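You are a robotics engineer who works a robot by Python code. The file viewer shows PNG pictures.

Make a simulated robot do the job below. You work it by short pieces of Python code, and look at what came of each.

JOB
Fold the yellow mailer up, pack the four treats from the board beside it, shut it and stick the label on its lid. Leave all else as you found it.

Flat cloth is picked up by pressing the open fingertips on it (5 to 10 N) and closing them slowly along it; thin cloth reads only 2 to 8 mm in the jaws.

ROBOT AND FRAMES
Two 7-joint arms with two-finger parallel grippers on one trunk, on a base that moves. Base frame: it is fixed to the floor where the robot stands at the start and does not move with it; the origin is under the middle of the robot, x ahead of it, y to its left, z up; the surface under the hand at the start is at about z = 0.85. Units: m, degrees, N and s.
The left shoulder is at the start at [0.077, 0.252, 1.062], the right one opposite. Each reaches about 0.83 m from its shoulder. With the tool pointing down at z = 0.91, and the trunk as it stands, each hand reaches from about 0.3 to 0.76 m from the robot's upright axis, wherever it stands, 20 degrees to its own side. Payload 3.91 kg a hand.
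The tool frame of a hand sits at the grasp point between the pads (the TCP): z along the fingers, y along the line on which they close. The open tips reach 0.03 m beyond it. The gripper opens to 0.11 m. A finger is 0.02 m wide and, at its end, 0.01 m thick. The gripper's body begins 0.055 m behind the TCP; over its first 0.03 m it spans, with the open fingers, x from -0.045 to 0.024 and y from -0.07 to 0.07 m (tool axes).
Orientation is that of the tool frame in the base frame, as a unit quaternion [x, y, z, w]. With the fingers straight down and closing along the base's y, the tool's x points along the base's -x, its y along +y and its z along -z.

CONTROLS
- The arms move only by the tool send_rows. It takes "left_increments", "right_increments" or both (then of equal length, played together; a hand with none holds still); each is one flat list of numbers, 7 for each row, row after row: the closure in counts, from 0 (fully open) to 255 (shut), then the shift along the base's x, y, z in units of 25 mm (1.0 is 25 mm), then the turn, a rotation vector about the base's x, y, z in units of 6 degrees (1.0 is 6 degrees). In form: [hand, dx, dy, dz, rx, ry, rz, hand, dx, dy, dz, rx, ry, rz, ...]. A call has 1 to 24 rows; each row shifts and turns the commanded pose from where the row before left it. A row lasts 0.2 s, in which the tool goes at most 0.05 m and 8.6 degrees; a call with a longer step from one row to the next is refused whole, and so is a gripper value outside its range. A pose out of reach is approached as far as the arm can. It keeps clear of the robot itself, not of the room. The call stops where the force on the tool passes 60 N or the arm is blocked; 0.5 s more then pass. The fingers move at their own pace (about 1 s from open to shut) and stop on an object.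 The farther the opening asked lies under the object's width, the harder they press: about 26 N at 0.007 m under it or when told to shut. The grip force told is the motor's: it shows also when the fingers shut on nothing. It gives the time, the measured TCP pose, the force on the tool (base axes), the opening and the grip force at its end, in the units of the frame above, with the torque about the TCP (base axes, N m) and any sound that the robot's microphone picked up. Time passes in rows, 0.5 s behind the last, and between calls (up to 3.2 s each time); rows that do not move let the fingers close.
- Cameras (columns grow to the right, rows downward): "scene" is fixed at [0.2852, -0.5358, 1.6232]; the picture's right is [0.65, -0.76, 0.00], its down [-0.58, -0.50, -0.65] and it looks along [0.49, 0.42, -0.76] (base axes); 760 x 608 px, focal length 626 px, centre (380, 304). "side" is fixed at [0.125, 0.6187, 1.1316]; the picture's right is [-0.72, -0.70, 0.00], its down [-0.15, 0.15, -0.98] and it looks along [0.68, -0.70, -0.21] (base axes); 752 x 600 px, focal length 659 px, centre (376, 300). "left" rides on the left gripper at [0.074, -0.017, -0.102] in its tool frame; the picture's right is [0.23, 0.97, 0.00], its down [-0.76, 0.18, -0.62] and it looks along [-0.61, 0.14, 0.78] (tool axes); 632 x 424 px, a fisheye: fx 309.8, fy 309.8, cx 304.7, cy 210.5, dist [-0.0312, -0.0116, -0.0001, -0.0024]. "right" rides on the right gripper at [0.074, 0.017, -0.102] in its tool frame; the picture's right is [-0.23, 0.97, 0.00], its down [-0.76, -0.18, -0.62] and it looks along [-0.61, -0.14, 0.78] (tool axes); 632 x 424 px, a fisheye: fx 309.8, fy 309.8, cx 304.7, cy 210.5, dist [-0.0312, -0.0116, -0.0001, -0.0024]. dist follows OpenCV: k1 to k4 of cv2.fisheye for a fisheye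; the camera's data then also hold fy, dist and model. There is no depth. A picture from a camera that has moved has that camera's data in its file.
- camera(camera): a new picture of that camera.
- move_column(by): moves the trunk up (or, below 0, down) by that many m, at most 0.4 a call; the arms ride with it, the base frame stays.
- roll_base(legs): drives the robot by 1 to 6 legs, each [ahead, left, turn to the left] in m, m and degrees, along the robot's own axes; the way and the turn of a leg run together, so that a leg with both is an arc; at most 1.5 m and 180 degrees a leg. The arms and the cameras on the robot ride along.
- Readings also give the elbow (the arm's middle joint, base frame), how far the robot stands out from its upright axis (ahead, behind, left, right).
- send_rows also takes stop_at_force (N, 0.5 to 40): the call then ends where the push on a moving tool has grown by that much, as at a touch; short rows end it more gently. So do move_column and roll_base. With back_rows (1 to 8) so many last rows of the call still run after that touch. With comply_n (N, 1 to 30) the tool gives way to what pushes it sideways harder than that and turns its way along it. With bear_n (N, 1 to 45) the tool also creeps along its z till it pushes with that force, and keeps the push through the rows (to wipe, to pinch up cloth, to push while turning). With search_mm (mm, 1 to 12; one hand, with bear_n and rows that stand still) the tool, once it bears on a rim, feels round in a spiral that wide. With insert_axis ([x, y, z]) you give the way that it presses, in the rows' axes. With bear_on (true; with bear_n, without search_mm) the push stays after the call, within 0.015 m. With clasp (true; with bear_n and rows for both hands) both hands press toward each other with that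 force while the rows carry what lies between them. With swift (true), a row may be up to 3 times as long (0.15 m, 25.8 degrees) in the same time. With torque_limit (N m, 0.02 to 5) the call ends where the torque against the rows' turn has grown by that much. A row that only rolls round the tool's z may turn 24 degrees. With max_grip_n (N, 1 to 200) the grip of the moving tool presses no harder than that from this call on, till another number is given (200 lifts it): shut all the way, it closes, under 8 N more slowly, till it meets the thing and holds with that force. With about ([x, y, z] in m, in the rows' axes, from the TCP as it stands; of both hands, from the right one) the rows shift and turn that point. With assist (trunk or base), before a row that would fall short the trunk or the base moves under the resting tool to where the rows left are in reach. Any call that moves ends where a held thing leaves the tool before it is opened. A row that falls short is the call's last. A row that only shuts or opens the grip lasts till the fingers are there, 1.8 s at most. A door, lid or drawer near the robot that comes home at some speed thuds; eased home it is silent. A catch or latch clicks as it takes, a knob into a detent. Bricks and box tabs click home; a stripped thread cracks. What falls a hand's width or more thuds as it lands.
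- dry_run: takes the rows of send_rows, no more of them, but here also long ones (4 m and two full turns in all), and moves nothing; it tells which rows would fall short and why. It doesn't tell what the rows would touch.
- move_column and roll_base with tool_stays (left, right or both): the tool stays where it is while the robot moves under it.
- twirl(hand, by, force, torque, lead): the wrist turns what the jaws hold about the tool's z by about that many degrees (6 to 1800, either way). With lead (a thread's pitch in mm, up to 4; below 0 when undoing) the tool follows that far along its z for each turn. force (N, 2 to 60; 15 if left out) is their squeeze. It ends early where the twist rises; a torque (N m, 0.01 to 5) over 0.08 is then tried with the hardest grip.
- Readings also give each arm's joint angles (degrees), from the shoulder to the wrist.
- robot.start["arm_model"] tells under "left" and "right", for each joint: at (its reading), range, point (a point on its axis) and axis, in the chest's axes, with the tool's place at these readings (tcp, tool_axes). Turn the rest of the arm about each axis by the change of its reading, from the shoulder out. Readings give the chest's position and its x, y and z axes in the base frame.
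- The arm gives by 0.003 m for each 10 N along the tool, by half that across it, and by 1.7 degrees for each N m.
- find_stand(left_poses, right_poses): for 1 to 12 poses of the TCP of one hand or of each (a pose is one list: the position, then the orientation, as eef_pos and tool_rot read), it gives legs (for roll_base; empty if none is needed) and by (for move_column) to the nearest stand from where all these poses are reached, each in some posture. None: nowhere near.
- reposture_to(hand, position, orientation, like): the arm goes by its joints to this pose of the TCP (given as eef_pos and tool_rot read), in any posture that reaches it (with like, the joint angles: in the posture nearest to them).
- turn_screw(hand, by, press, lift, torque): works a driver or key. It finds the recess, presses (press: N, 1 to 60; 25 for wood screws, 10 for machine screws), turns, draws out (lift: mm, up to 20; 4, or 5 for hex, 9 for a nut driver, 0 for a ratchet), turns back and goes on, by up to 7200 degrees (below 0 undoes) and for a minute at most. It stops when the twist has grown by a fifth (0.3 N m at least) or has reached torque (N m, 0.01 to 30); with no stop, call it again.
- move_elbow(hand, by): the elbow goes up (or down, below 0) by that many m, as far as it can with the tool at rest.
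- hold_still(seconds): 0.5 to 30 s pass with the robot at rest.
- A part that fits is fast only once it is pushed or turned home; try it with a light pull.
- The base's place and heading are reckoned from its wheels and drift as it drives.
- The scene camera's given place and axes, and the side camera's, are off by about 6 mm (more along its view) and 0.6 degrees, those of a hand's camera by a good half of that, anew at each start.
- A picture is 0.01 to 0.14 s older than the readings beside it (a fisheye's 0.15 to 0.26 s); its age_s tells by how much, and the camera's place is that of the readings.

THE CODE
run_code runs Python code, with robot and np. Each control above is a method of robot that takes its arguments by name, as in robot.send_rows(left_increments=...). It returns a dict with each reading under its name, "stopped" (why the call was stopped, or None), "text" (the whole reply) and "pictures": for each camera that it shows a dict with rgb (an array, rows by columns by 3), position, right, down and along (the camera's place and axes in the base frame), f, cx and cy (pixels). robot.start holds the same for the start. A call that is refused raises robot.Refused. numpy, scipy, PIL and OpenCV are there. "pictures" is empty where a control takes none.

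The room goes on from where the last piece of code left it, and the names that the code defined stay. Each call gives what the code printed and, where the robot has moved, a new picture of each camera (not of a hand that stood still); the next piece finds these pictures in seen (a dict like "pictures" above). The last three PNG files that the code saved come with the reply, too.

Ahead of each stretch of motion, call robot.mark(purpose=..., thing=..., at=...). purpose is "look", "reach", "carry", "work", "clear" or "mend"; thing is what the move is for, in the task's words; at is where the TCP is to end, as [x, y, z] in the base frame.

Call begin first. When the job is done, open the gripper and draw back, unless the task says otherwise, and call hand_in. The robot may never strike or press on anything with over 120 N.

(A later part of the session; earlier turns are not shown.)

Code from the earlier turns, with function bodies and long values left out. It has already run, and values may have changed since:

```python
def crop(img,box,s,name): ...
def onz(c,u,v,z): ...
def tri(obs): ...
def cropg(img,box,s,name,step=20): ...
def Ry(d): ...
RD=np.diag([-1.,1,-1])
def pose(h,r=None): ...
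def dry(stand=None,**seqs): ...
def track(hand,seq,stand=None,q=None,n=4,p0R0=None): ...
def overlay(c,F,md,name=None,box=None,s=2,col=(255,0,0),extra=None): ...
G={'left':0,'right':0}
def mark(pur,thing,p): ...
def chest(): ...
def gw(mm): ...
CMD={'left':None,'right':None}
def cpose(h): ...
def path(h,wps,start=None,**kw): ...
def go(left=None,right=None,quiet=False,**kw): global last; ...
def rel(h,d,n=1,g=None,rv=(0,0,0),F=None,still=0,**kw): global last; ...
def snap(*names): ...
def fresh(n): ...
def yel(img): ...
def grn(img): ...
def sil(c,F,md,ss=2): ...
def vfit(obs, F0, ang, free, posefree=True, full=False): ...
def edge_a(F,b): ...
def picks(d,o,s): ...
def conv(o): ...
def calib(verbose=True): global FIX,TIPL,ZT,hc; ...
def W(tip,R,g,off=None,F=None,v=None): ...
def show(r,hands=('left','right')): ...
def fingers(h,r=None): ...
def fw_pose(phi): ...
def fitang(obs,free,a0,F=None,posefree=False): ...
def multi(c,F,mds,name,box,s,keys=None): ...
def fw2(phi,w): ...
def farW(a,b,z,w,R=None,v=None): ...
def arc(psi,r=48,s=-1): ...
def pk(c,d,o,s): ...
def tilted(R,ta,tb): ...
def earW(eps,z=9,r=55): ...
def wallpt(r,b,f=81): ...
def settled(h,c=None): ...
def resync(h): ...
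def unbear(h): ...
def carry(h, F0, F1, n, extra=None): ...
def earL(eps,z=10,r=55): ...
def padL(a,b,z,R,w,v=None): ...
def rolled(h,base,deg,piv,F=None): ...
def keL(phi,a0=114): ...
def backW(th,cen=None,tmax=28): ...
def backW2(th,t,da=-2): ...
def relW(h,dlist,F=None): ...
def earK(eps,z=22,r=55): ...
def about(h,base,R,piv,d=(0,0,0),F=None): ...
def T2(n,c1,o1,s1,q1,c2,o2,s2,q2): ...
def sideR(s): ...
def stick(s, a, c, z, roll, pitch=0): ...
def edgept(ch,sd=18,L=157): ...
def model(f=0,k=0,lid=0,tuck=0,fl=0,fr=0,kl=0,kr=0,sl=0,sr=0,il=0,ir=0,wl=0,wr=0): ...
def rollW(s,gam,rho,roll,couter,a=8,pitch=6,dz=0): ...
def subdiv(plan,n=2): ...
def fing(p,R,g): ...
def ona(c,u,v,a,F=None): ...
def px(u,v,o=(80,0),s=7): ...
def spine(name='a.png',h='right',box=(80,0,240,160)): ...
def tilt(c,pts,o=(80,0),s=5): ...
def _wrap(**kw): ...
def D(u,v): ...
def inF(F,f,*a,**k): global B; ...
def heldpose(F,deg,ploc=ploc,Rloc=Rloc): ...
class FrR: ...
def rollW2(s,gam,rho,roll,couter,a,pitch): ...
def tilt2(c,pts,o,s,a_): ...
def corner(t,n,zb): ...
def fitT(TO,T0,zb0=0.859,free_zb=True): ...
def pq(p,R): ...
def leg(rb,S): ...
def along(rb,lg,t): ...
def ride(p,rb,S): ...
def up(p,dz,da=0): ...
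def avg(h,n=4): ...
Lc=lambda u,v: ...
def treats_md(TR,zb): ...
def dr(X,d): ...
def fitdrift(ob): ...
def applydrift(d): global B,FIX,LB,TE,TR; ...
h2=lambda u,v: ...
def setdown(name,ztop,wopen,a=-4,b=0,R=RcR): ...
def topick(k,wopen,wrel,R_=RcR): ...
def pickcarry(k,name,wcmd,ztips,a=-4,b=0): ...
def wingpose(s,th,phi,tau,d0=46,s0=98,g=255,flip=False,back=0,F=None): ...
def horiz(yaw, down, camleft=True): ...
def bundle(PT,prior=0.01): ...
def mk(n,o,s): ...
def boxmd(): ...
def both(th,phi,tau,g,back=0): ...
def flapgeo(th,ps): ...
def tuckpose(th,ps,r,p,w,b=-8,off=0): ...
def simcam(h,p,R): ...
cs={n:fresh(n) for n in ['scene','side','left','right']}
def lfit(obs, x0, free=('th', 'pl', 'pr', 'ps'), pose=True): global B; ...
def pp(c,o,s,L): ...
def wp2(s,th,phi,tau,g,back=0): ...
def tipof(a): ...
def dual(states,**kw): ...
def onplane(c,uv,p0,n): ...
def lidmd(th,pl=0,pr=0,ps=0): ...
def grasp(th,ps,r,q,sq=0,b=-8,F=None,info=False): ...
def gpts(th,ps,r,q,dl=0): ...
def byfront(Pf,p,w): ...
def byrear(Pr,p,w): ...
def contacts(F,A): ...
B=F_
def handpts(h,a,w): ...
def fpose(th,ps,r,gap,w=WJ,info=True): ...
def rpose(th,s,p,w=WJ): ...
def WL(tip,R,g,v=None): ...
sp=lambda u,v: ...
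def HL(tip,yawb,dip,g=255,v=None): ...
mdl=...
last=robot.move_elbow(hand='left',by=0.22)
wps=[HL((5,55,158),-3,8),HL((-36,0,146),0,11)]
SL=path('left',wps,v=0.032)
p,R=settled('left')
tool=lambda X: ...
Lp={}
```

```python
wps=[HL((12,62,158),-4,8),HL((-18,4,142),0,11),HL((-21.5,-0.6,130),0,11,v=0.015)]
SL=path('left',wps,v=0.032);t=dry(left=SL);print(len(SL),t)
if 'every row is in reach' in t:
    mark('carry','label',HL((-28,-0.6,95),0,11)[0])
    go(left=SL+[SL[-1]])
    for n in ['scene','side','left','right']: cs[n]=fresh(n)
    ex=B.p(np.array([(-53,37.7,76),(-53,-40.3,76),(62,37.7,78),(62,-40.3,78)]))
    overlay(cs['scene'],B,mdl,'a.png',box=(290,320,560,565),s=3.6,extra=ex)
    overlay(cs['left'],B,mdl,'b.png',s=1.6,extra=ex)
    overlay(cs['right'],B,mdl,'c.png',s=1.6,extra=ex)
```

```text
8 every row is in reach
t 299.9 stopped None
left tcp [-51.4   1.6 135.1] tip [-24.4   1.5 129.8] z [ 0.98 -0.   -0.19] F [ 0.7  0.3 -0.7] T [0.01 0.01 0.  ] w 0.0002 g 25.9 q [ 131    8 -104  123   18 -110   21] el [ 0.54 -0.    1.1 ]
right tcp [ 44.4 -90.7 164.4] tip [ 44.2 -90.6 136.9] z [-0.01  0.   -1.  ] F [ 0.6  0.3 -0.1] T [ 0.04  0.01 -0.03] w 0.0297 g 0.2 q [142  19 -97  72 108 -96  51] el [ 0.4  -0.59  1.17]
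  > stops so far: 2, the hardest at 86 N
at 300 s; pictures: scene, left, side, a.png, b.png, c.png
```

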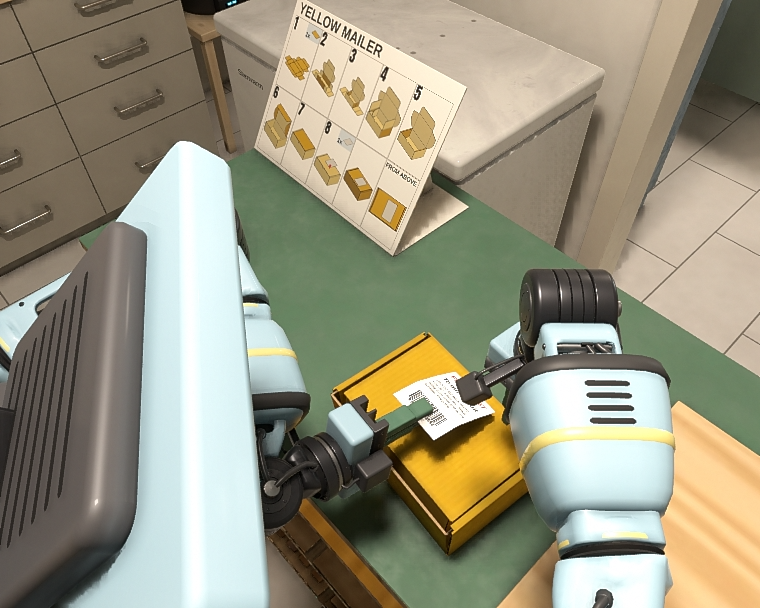

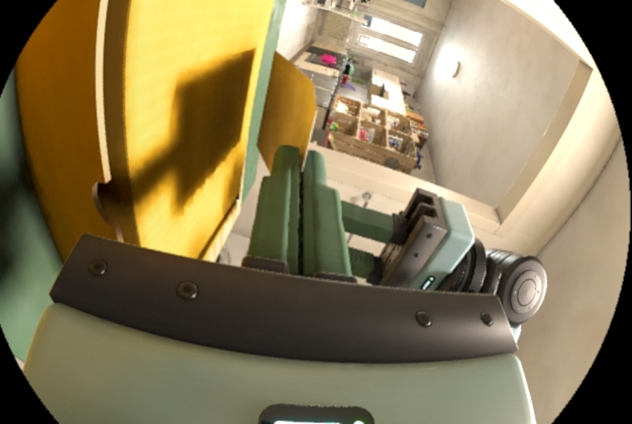

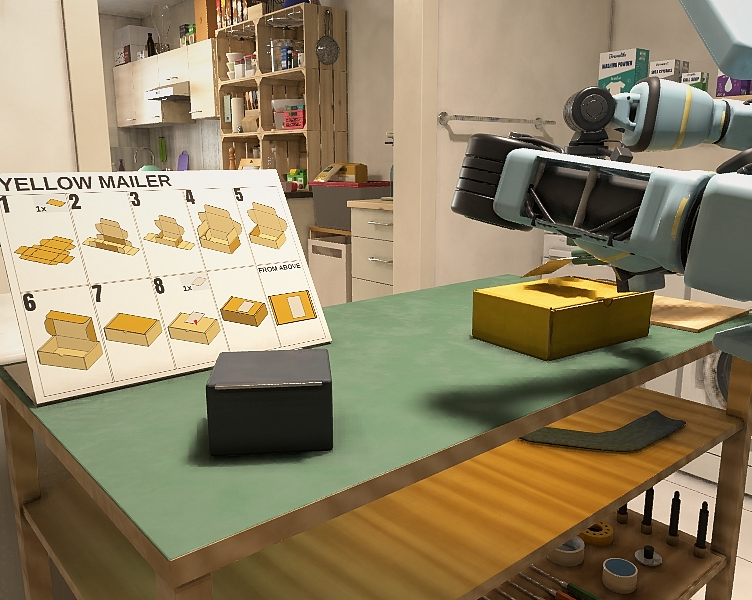

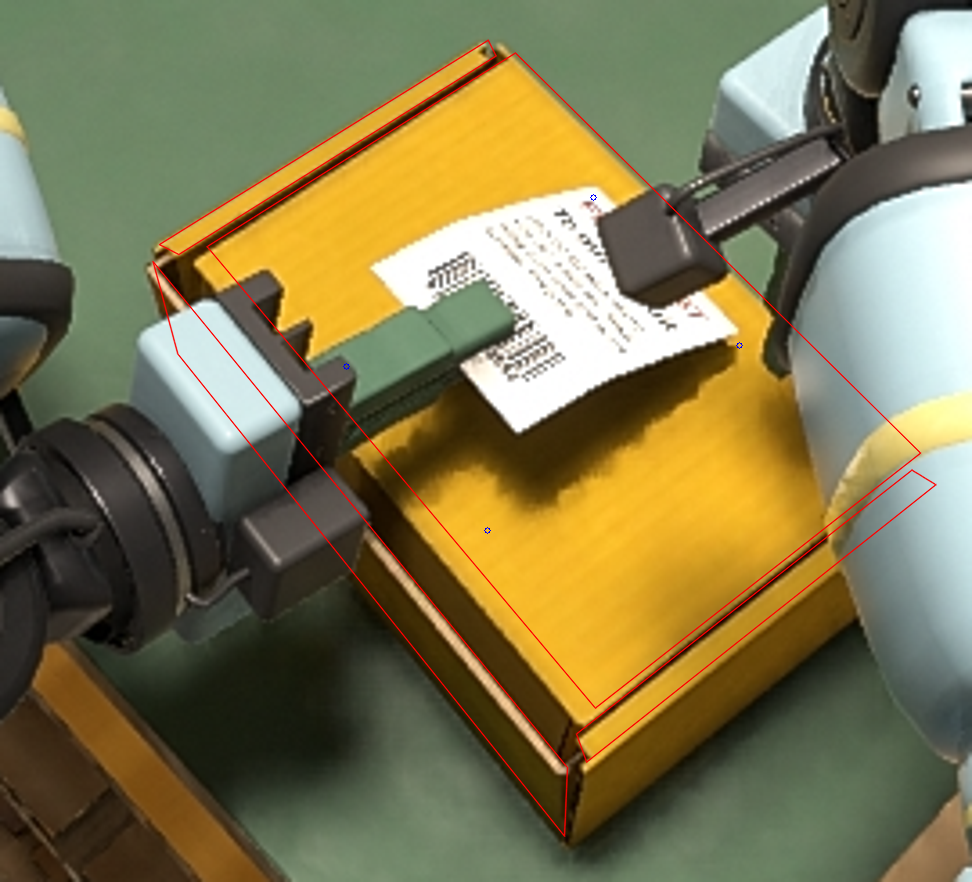

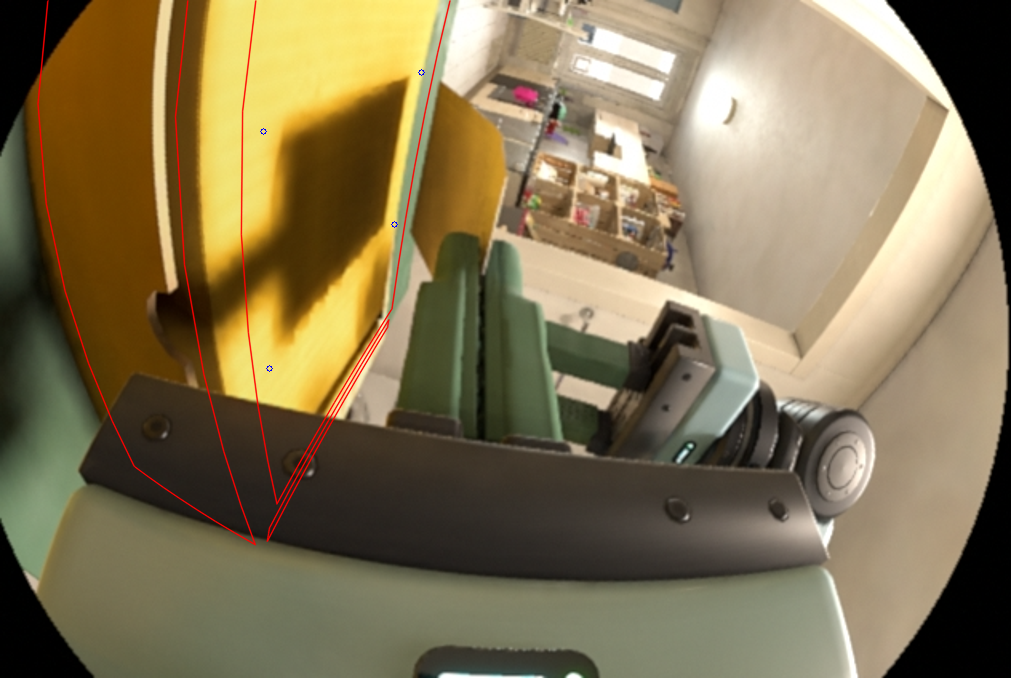

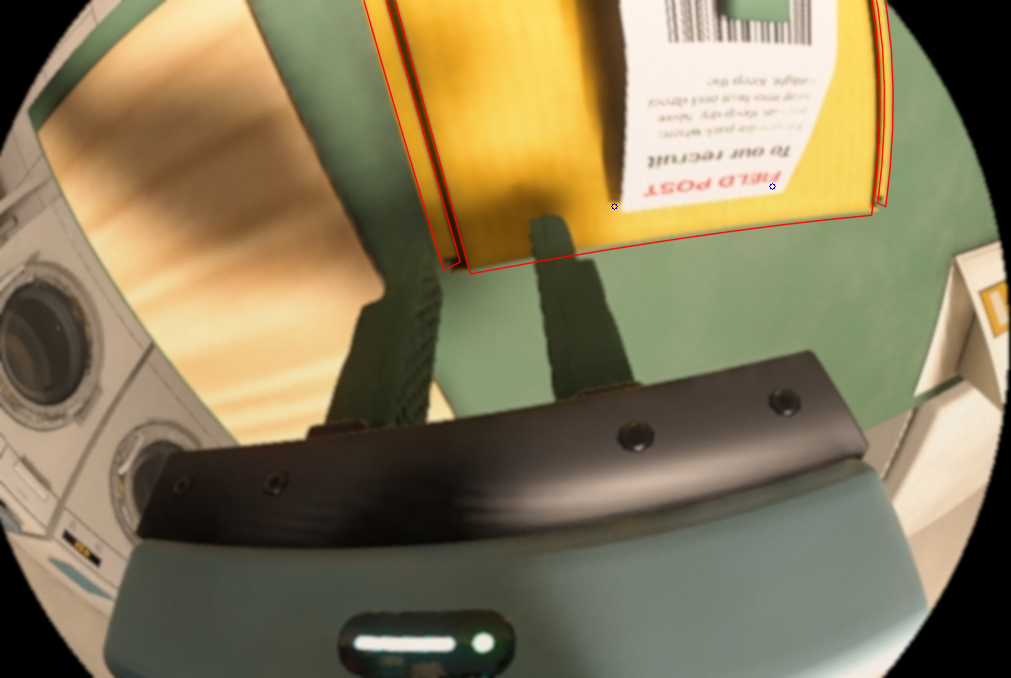

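```python
FE=[]
for a,b in(((597,187),(785,191)),((738,332),(622,211))):
    X,e=tri([(cs['scene'],290+a[0]/3.6-.5,320+a[1]/3.6-.5),(cs['right'],b[0]/1.6-.5,b[1]/1.6-.5)]);FE.append(B.inv(X));print(FE[-1].round(1),e)
fe=(FE[0]+FE[1])/2;d=FE[0]-FE[1];dyaw=np.degrees(np.arctan2(d[1],d[0]))-90
p,R=settled('left');print('far end',fe.round(1),'yaw',dyaw,'tip',B.inv(p+R[:,2]*.0275).round(1),'pred',B.inv(p+R@np.array([-1.3,-24.3,117.1])/1000).round(1))
```

```text
[ 53.5  29.8 101.9] [array([-0.2,  0.3]), array([0.2, 0.7])]
[ 59.4 -39.7  89.1] [array([-0.1,  0.1]), array([-0. ,  0.3])]
far end [56.5 -4.9 95.5] yaw 4.856872973585439 tip [-23.3  -0.3 130.1] pred [60.  -1.9 89. ]
at 300 s; pictures: none, as the robot has not moved
```

```python
E=[]
for a,b in(((597,187),(785,191)),((738,332),(622,211))):
    s_=B.inv(onz(cs['scene'],290+a[0]/3.6-.5,320+a[1]/3.6-.5,ZT+.089));r_=B.inv(onz(cs['right'],b[0]/1.6-.5,b[1]/1.6-.5,ZT+.089));print(s_.round(1),r_.round(1));E.append((s_+r_)/2)
fe=(E[0]+E[1])/2;d=E[0]-E[1];dyaw=np.degrees(np.arctan2(d[1],d[0]))-90;print(fe.round(1),round(dyaw,1))
da,db=62-fe[0],-1.3-fe[1]
if abs(da)<5 and abs(db)<5 and abs(dyaw)<2.5:
    wps=[HL((-21.5+da,-0.6+db,119),0,11),HL((-24.5+da,-0.6+db,106),0,11),HL((-27.5+da,-0.6+db,95),0,11)]
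    SL=path('left',wps,v=0.007)
    SR=path('right',[W((44,-30,128),RD,gw(30)),W((43,-1.3,100),RD,gw(30))],v=0.025)
    n=max(len(SL),len(SR))+1;SR=[cpose('right')+(G['right'],)]*(n-len(SR))+SR;SL+=[SL[-1]]*(n-len(SL))
    t=dry(left=SL,right=SR);print(n,t)
    if 'every row is in reach' in t:
        mark('carry','label',SL[-1][0])
        go(left=SL+[SL[-1]],right=SR+[SR[-1]])
        for n in ['scene','side','left','right']: cs[n]=fresh(n)
        crop(cs['side']['rgb'],(480,230,660,330),5.3,'a.png')
        overlay(cs['left'],B,mdl,'b.png',box=(100,0,420,300),s=3,extra=ex)
        overlay(cs['right'],B,mdl,'c.png',s=1.6,extra=ex)
```

```text
[60.6 35.9 89. ] [59.2 37.7 89. ]
[ 59.7 -39.6  89. ] [ 59.3 -39.6  89. ]
[59.7 -1.4 89. ] -0.3
8 every row is in reach
t 302.0 stopped None
left tcp [-53.    0.5 100.8] tip [-26.    0.5  95.5] z [ 0.98 -0.   -0.19] F [-0.  -1.  -0.2] T [ 0.   -0.02 -0.02] w 0.0002 g 26.0 q [ 128    6 -107  123   14 -111   23] el [ 0.54 -0.01  1.08]
right tcp [ 43.6  -0.6 130.1] tip [ 43.5  -0.6 102.6] z [-0. -0. -1.] F [-0.3  0.1 -0.3] T [ 0.01 -0.01 -0.01] w 0.0297 g 0.1 q [139   6 -98  64 108 -92  57] el [ 0.43 -0.52  1.15]
  > stops so far: 2, the hardest at 86 N
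at 302 s; pictures: scene, right, left, side, a.png, b.png, c.png
```

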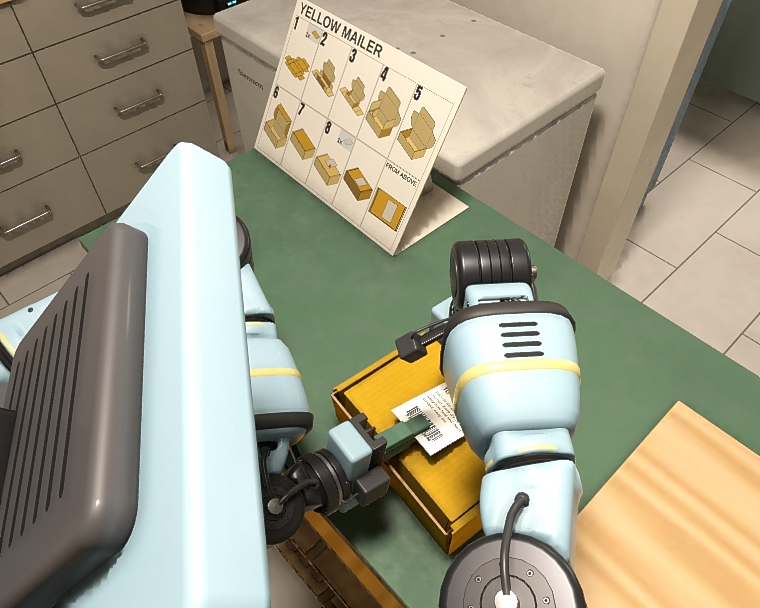

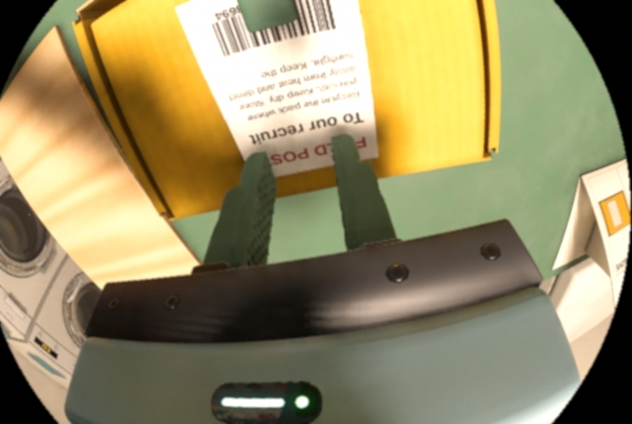

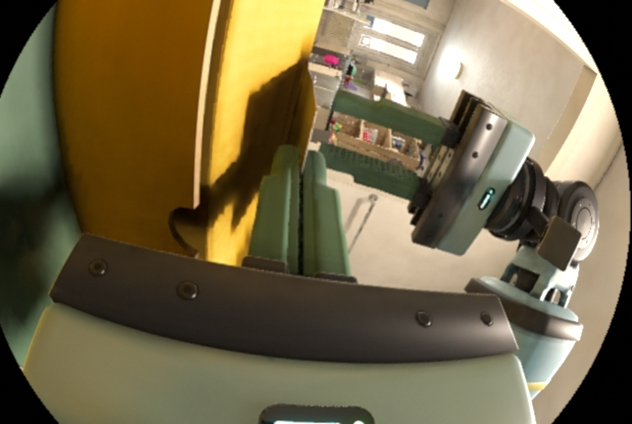

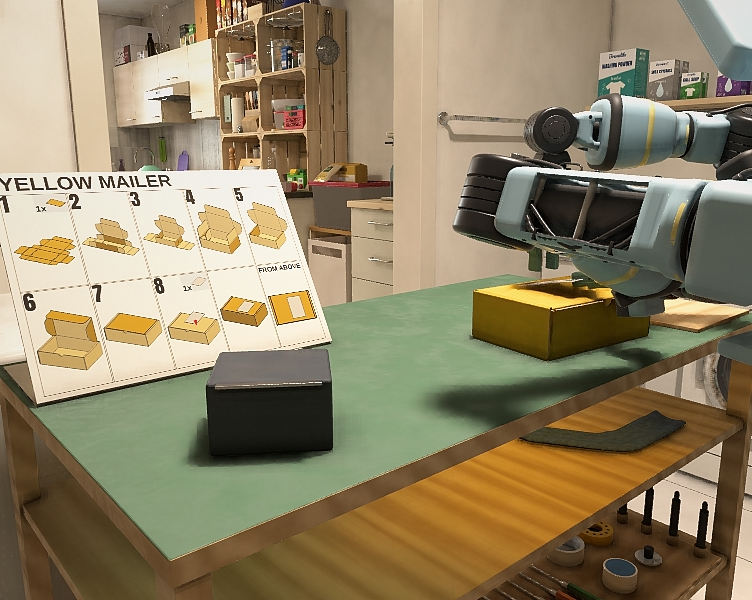

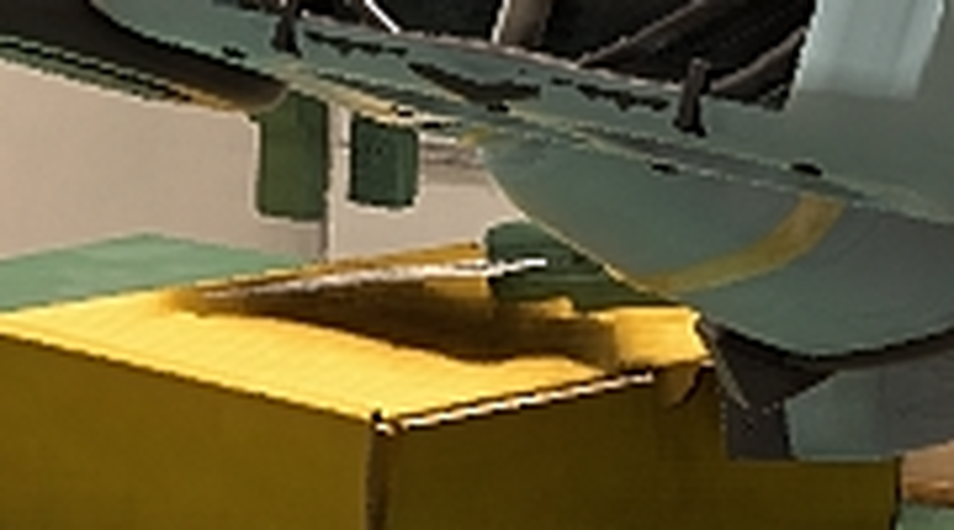

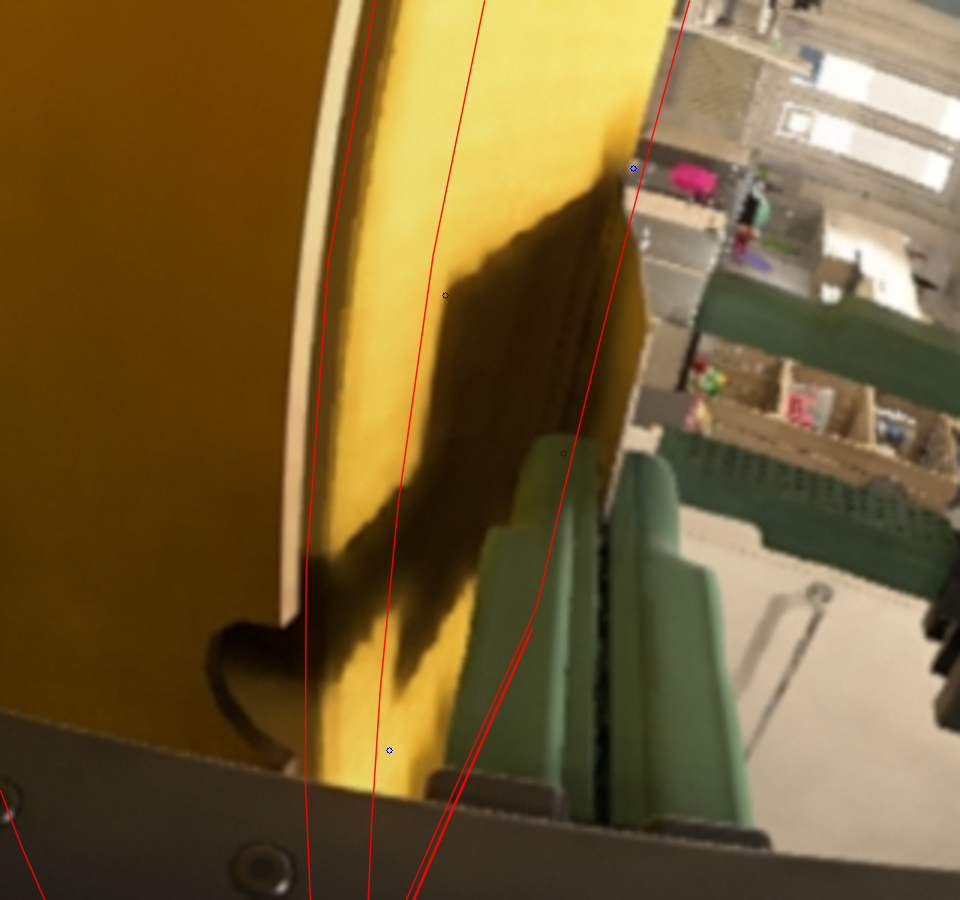

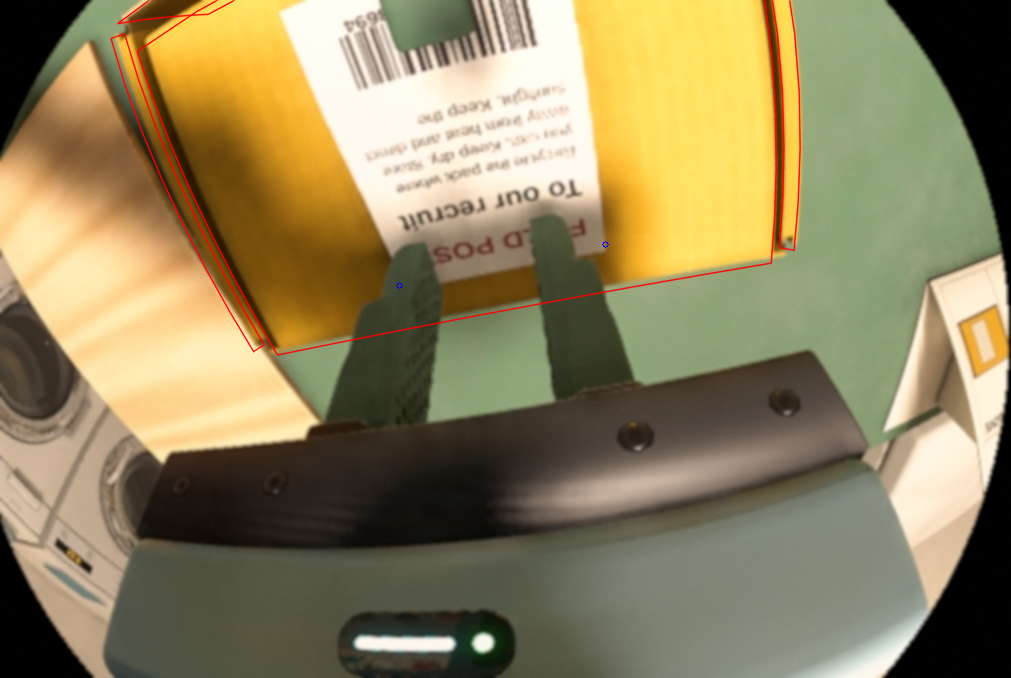

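```python
g8=gw(8)
dz=0
wl=[HL((-55,12,101),-1,12,g8,v=0.015),HL((-55,60,128),-6,16,gw(30)),HL((-35,130,175),-10,22,gw(80)),HL((-20,185,205),-12,25,0)]
pl,Rl=cpose('left');G0=G['left'];G['left']=g8
SL=[(pl,Rl,g8)]*3+path('left',wl,v=0.035);G['left']=G0
t=dry(left=SL);print(len(SL),t);track('left',SL[3::2]+SL[-1:])
for a in SL[3:8]: print({k:v for k,v in handpts('left',a,110*(1-a[2]/255)).items() if k in('b2','b4','t1','t2','dark2')})
S=path('right',[W((44,-1.3,86),RD,G['right']),W((44,-1.3,80),RD,G['right'],v=0.006)],v=0.015)
mark('work','label (press it on the lid)',W((44,-1.3,77),RD,0)[0])
go(right=S,quiet=True)
rel('right',(0,0,0),n=5,bear_n=10,bear_on=True)
for n in ['scene','side','left','right']: cs[n]=fresh(n)
crop(cs['side']['rgb'],(480,230,660,330),5.3,'a.png')
overlay(cs['left'],B,{},'b.png',box=(180,0,420,240),s=4)
overlay(cs['right'],B,mdl,'c.png',s=1.6,extra=ex)
```

```text
13 every row is in reach
l [ 138    1 -115  124   25 -108   36] err 0mm 0.0 elbow [ 0.53 -0.04  1.14] wrist [ 0.38 -0.26  0.99]
l [ 141    3 -115  130   27 -109   38] err 0mm 0.0 elbow [ 0.53 -0.02  1.16] wrist [ 0.37 -0.24  1.  ]
l [ 142   22 -109  141   25 -100   25] err 0mm 0.0 elbow [0.53 0.08 1.16] wrist [ 0.39 -0.17  1.05]
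l [140  39 -98 143  32 -88   9] err 0mm 0.0 elbow [0.51 0.18 1.14] wrist [ 0.42 -0.11  1.1 ]
l [136  53 -87 141  42 -79  -8] err 0mm 0.0 elbow [0.47 0.25 1.12] wrist [ 0.45 -0.06  1.14]
l [136  56 -85 140  45 -76 -12] err 0mm 0.0 elbow [0.46 0.26 1.12] wrist [ 0.46 -0.05  1.15]
{'dark2': [-142, -91, 91], 'b2': [-131, -46, 43], 'b4': [-131, 23, 43], 't1': [-35, -11, 104], 't2': [-38, -11, 86]}
{'dark2': [-156, -85, 94], 'b2': [-145, -40, 46], 'b4': [-145, 29, 46], 't1': [-48, -6, 107], 't2': [-52, -6, 89]}
{'dark2': [-163, -73, 100], 'b2': [-152, -28, 51], 'b4': [-150, 41, 51], 't1': [-53, 5, 112], 't2': [-58, 5, 92]}
{'dark2': [-168, -40, 118], 'b2': [-156, 4, 70], 'b4': [-151, 73, 70], 't1': [-53, 31, 133], 't2': [-61, 32, 101]}
{'dark2': [-169, -8, 140], 'b2': [-157, 36, 91], 'b4': [-150, 105, 91], 't1': [-48, 59, 156], 't2': [-62, 60, 112]}
t 303.9 stopped None
right tcp [ 44.   -2.2 104.6] tip [44.1 -2.2 77.1] z [ 0.01  0.   -1.  ] F [-0.5 -1.2  9.3] T [-0.07 -0.06 -0.04] w 0.0297 g 0.0 q [137   7 -98  65 105 -90  58] el [ 0.44 -0.52  1.14]
  > stops so far: 2, the hardest at 86 N
at 304 s; pictures: scene, right, side, a.png, b.png, c.png
```

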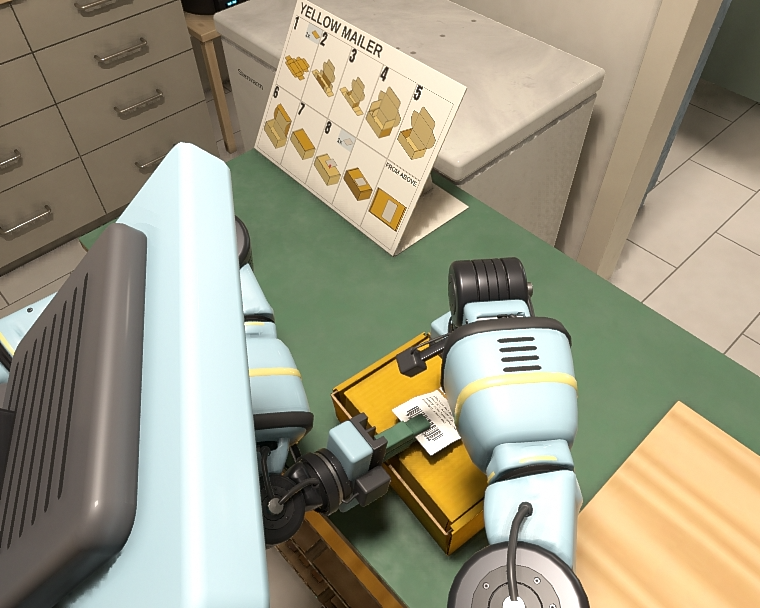

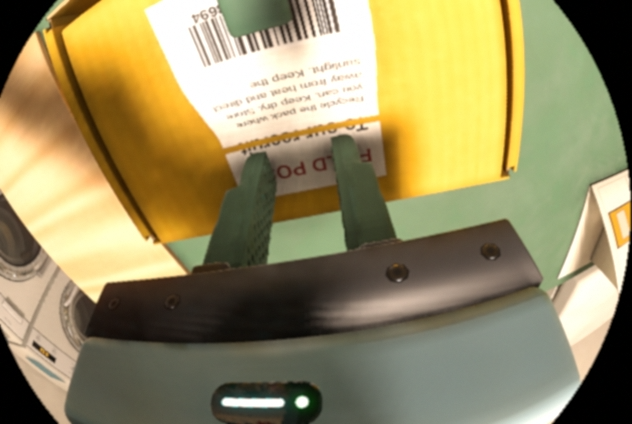

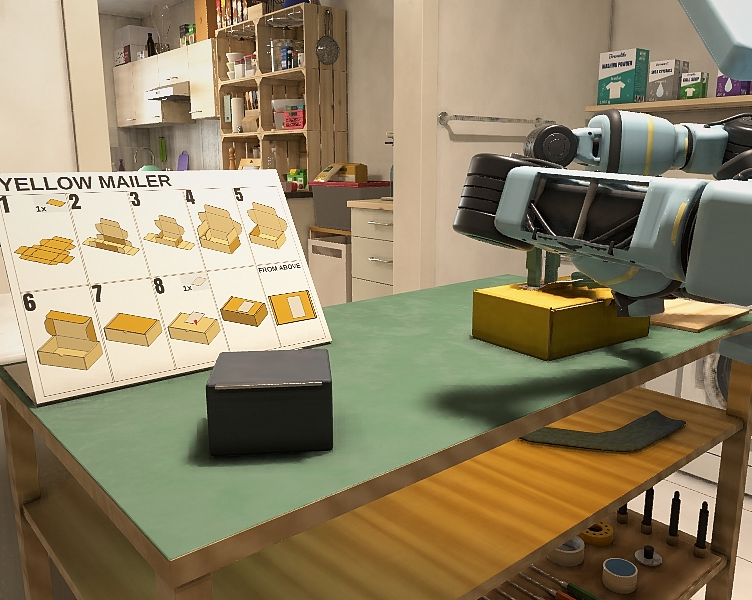

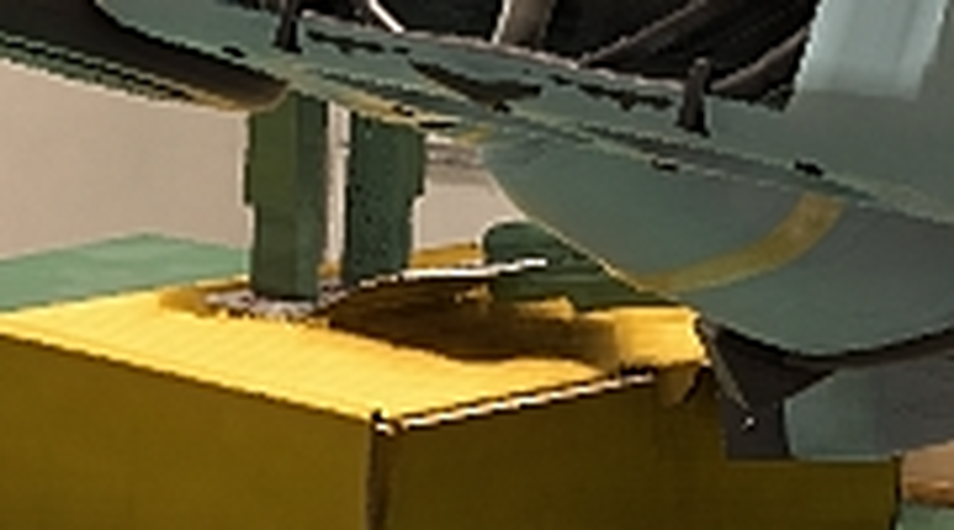

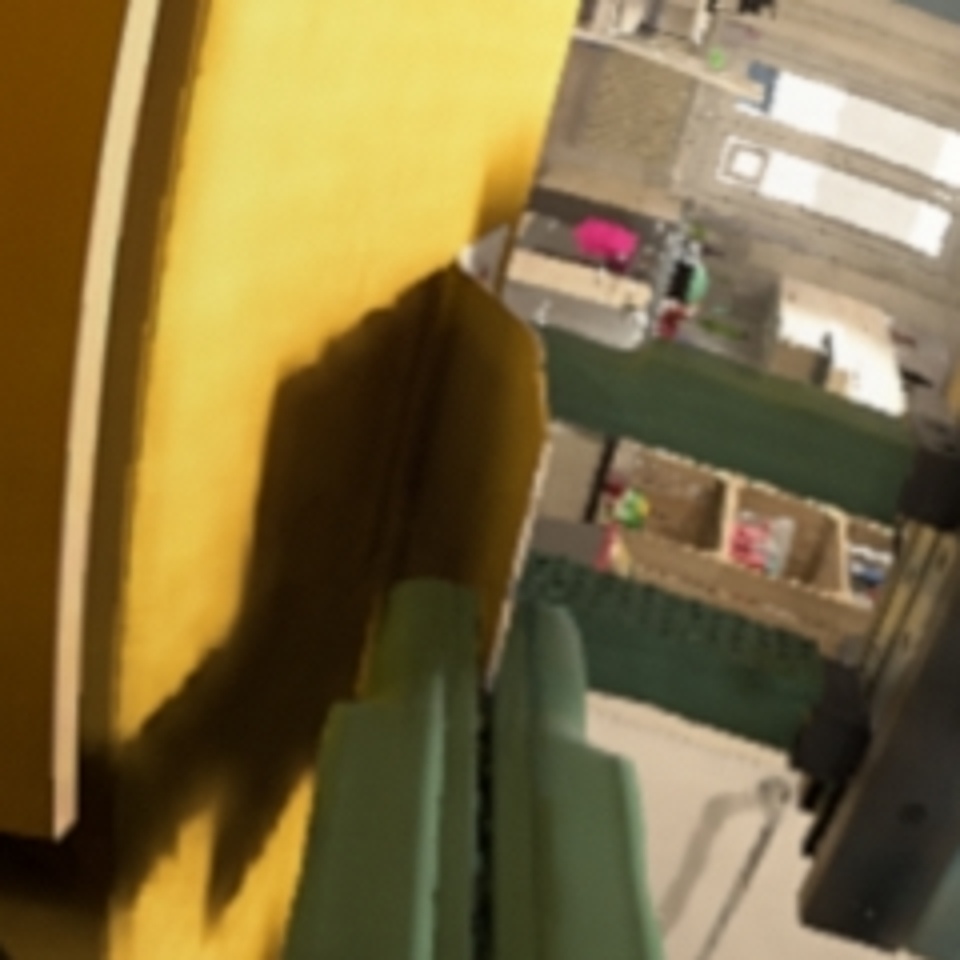

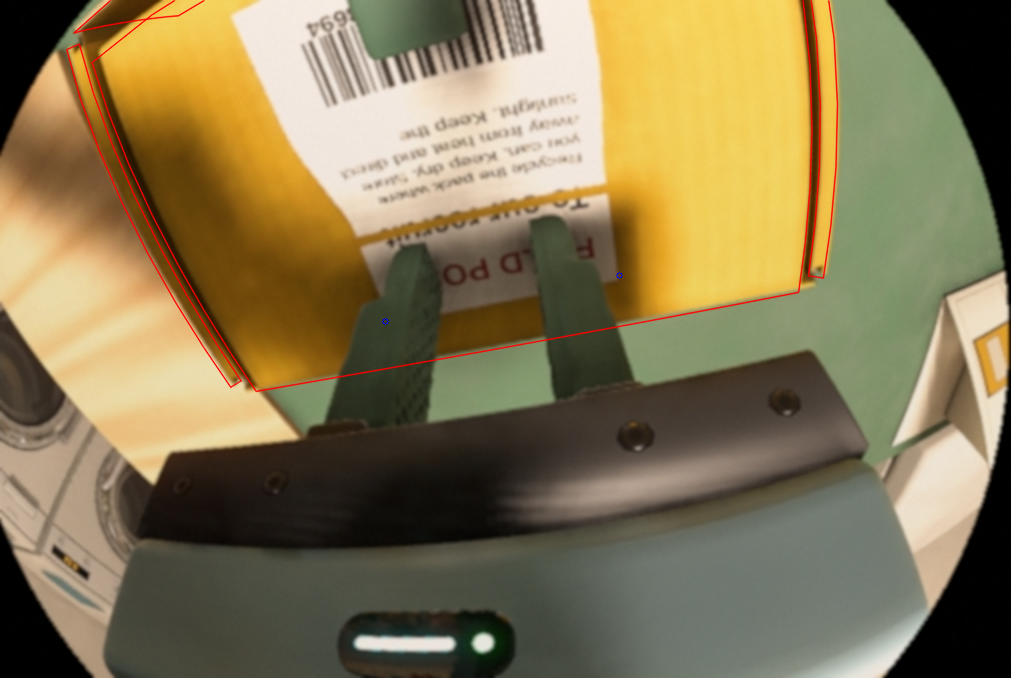

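```python
for uv in((360,243),(606,190),(618,283)): print(B.inv(onz(cs['right'],uv[0]/1.6-.5,uv[1]/1.6-.5,ZT+.0775)).round(1))
wl=[HL((-54,12,101),-1,12,g8,v=0.015),HL((-48,56,128),-6,17,gw(30)),HL((-18,125,175),-11,24,gw(80)),HL((2,180,205),-14,27,0)]
pl,Rl=cpose('left');G0=G['left'];G['left']=g8
SL=[(pl,Rl,g8)]*3+path('left',wl,v=0.035);G['left']=G0
t=dry(left=SL);print(len(SL),t)
if 'every row is in reach' in t:
    mark('clear','label',SL[-1][0])
    go(left=SL)
    for n in ['scene','side','left','right']: cs[n]=fresh(n)
    crop(cs['side']['rgb'],(470,240,670,370),4.8,'a.png')
    overlay(cs['right'],B,{},'c.png',s=1.6,extra=ex)
```

```text
[ 32.1 -38.   77.5]
[32.  36.6 77.5]
[64.7 36.9 77.5]
13 every row is in reach
t 308.0 stopped None
left tcp [-23.5 186.6 218.3] tip [  0.3 180.8 205.8] z [ 0.87 -0.21 -0.45] F [-0.2  0.5  0.6] T [-0.   -0.04 -0.02] w 0.1098 g 0.1 q [144  55 -93 134  49 -69 -13] el [0.45 0.26 1.14]
right tcp [ 44.1  -2.2 104.5] tip [44.3 -2.2 77. ] z [ 0.01  0.   -1.  ] F [-1.1 -0.9  9.7] T [-0.05 -0.12  0.03] w 0.0297 g 0.0 q [137   7 -98  65 105 -90  58] el [ 0.44 -0.52  1.14]
  > stops so far: 2, the hardest at 86 N
at 308 s; pictures: scene, left, side, a.png, c.png
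```

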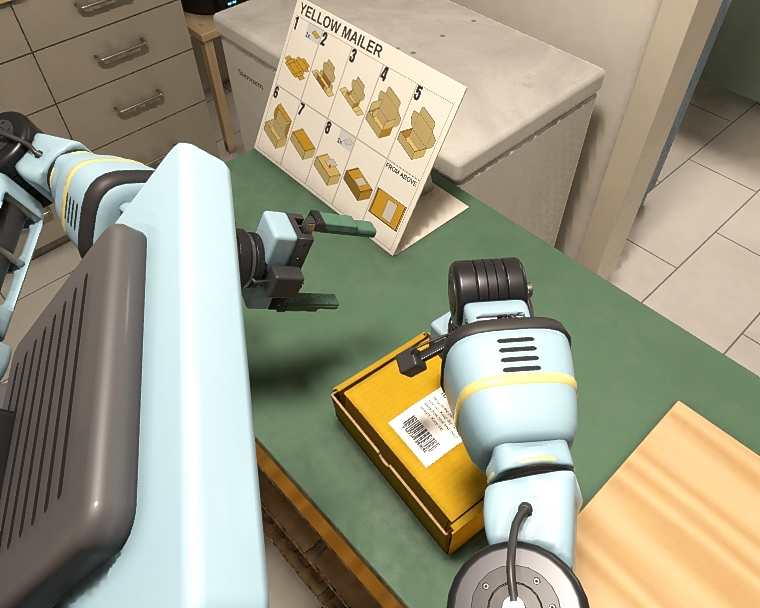

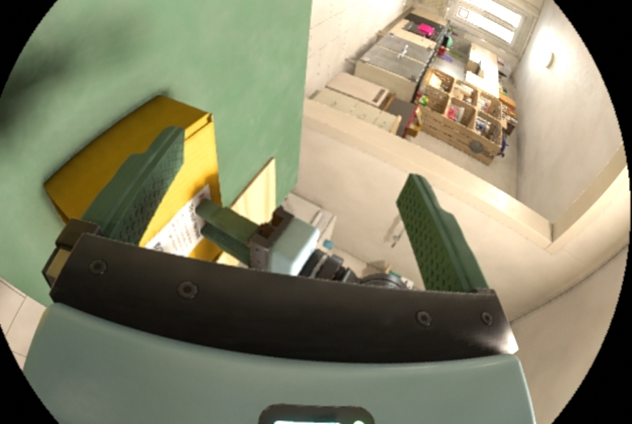

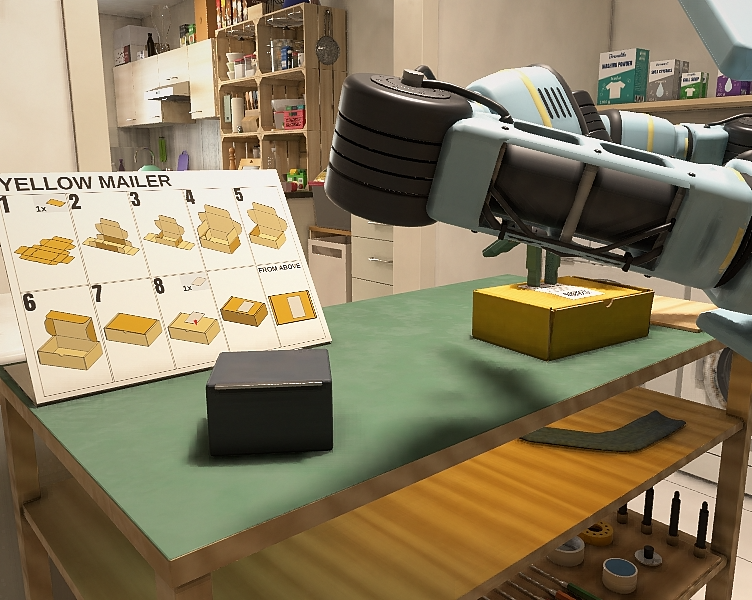

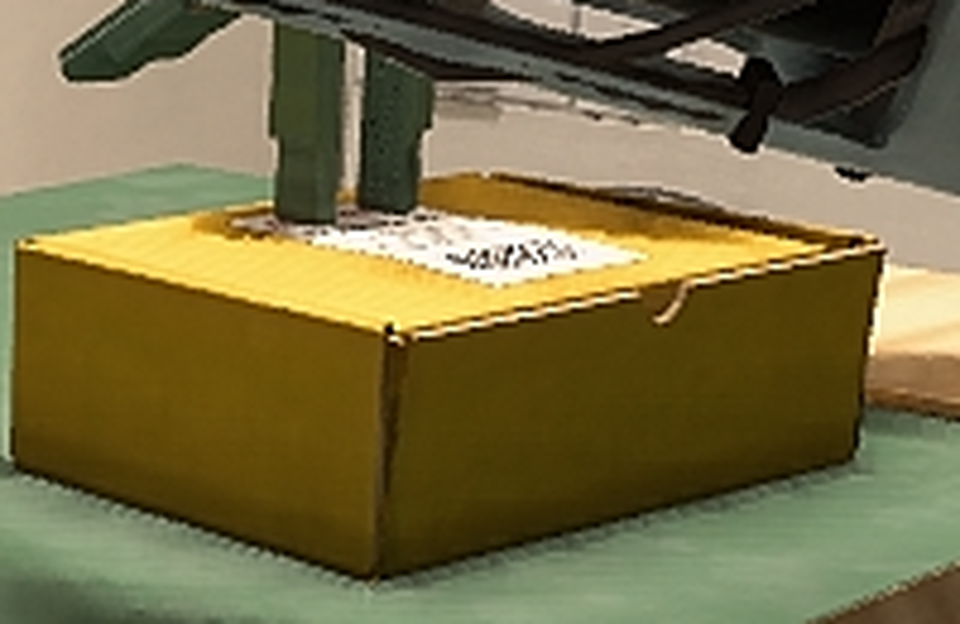

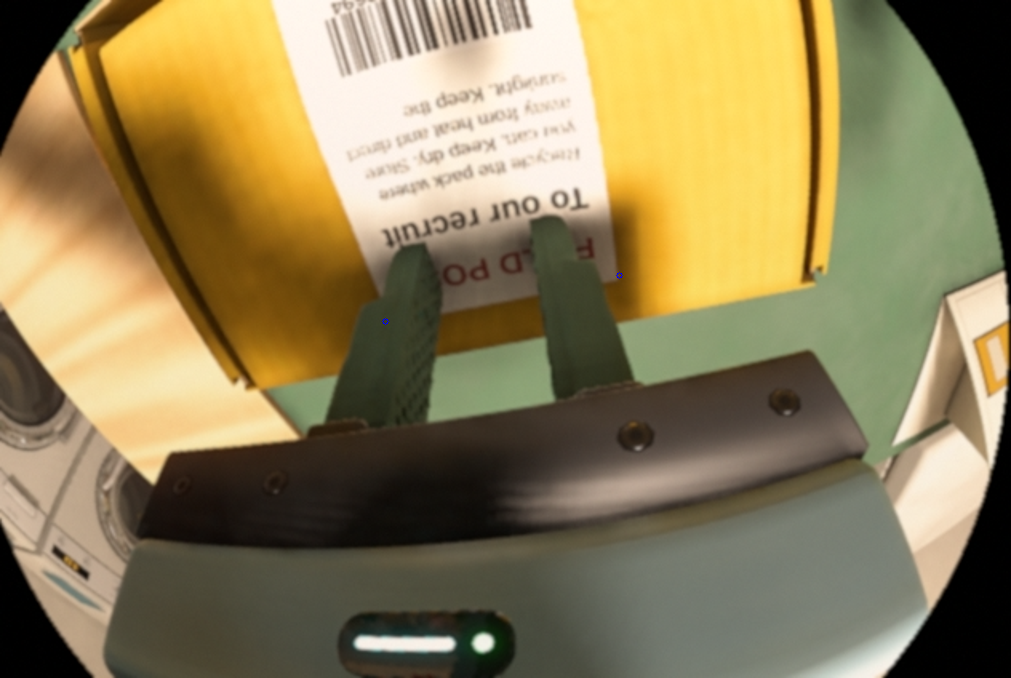

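```python
def rows_box(h,L,**kw):
    global last
    I=[]
    for d,rv in L: I+=[float(G[h])]+[float(v) for v in B.R@np.array(d,float)/25]+[float(v) for v in B.R@np.array(rv,float)/6]
    last=robot.send_rows(**{h+'_increments':I},**kw);CMD[h]=None;return last
mark('work','label (press it on the lid)',W((-41,-1.3,74),Ry(-2)@RD,0)[0])
for i,a in enumerate((22,1,-20,-41)):
    p,R=pose('right');tp=B.inv(p+R[:,2]*.0275);dx=a-tp[0]-(1 if i==0 else 0);db=-1.3-tp[1]
    rows_box('right',[((0,0,9),(0,0,0)),((dx*0.8,db,1),(0,-2 if i==0 else 0,0)),((dx*0.2,0,-6.5),(0,0,0))])
    p,R=pose('right');z1=B.inv(p+R[:,2]*.0275)[2]
    rows_box('right',[((0,0,0),(0,0,0))]*4,bear_n=10)
    p,R=pose('right');print(a,'before',round(z1,1),'tip',B.inv(p+R[:,2]*.0275).round(1),'F',(B.R.T@np.array(last['right_ft_force'])).round(1),'T',(B.R.T@np.array(last['right_ft_torque'])).round(2),last['stopped'],last['time_s'])
    if last['stopped']: break
for n in ['scene','side','left','right']: cs[n]=fresh(n)
crop(cs['side']['rgb'],(470,240,670,370),4.8,'a.png')
```

```text
22 before 76.4 tip [23.7  0.1 76. ] F [ 1.  -0.  10.1] T [-0.08  0.08  0.09] None 309.8
1 before 76.6 tip [ 1.9 -1.4 76.4] F [ 0.2 -0.7  9.1] T [-0.12  0.1   0.  ] None 311.7
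-20 before 74.2 tip [-20.7  -0.4  74. ] F [ 0.3 -0.6 10.3] T [-0.13  0.08  0.  ] None 313.7
-41 before 73.7 tip [-43.6  -3.5  73.4] F [ 0.2 -0.3 10.2] T [-0.11  0.07 -0.03] None 315.6
at 316 s; pictures: scene, right, side, a.png
```

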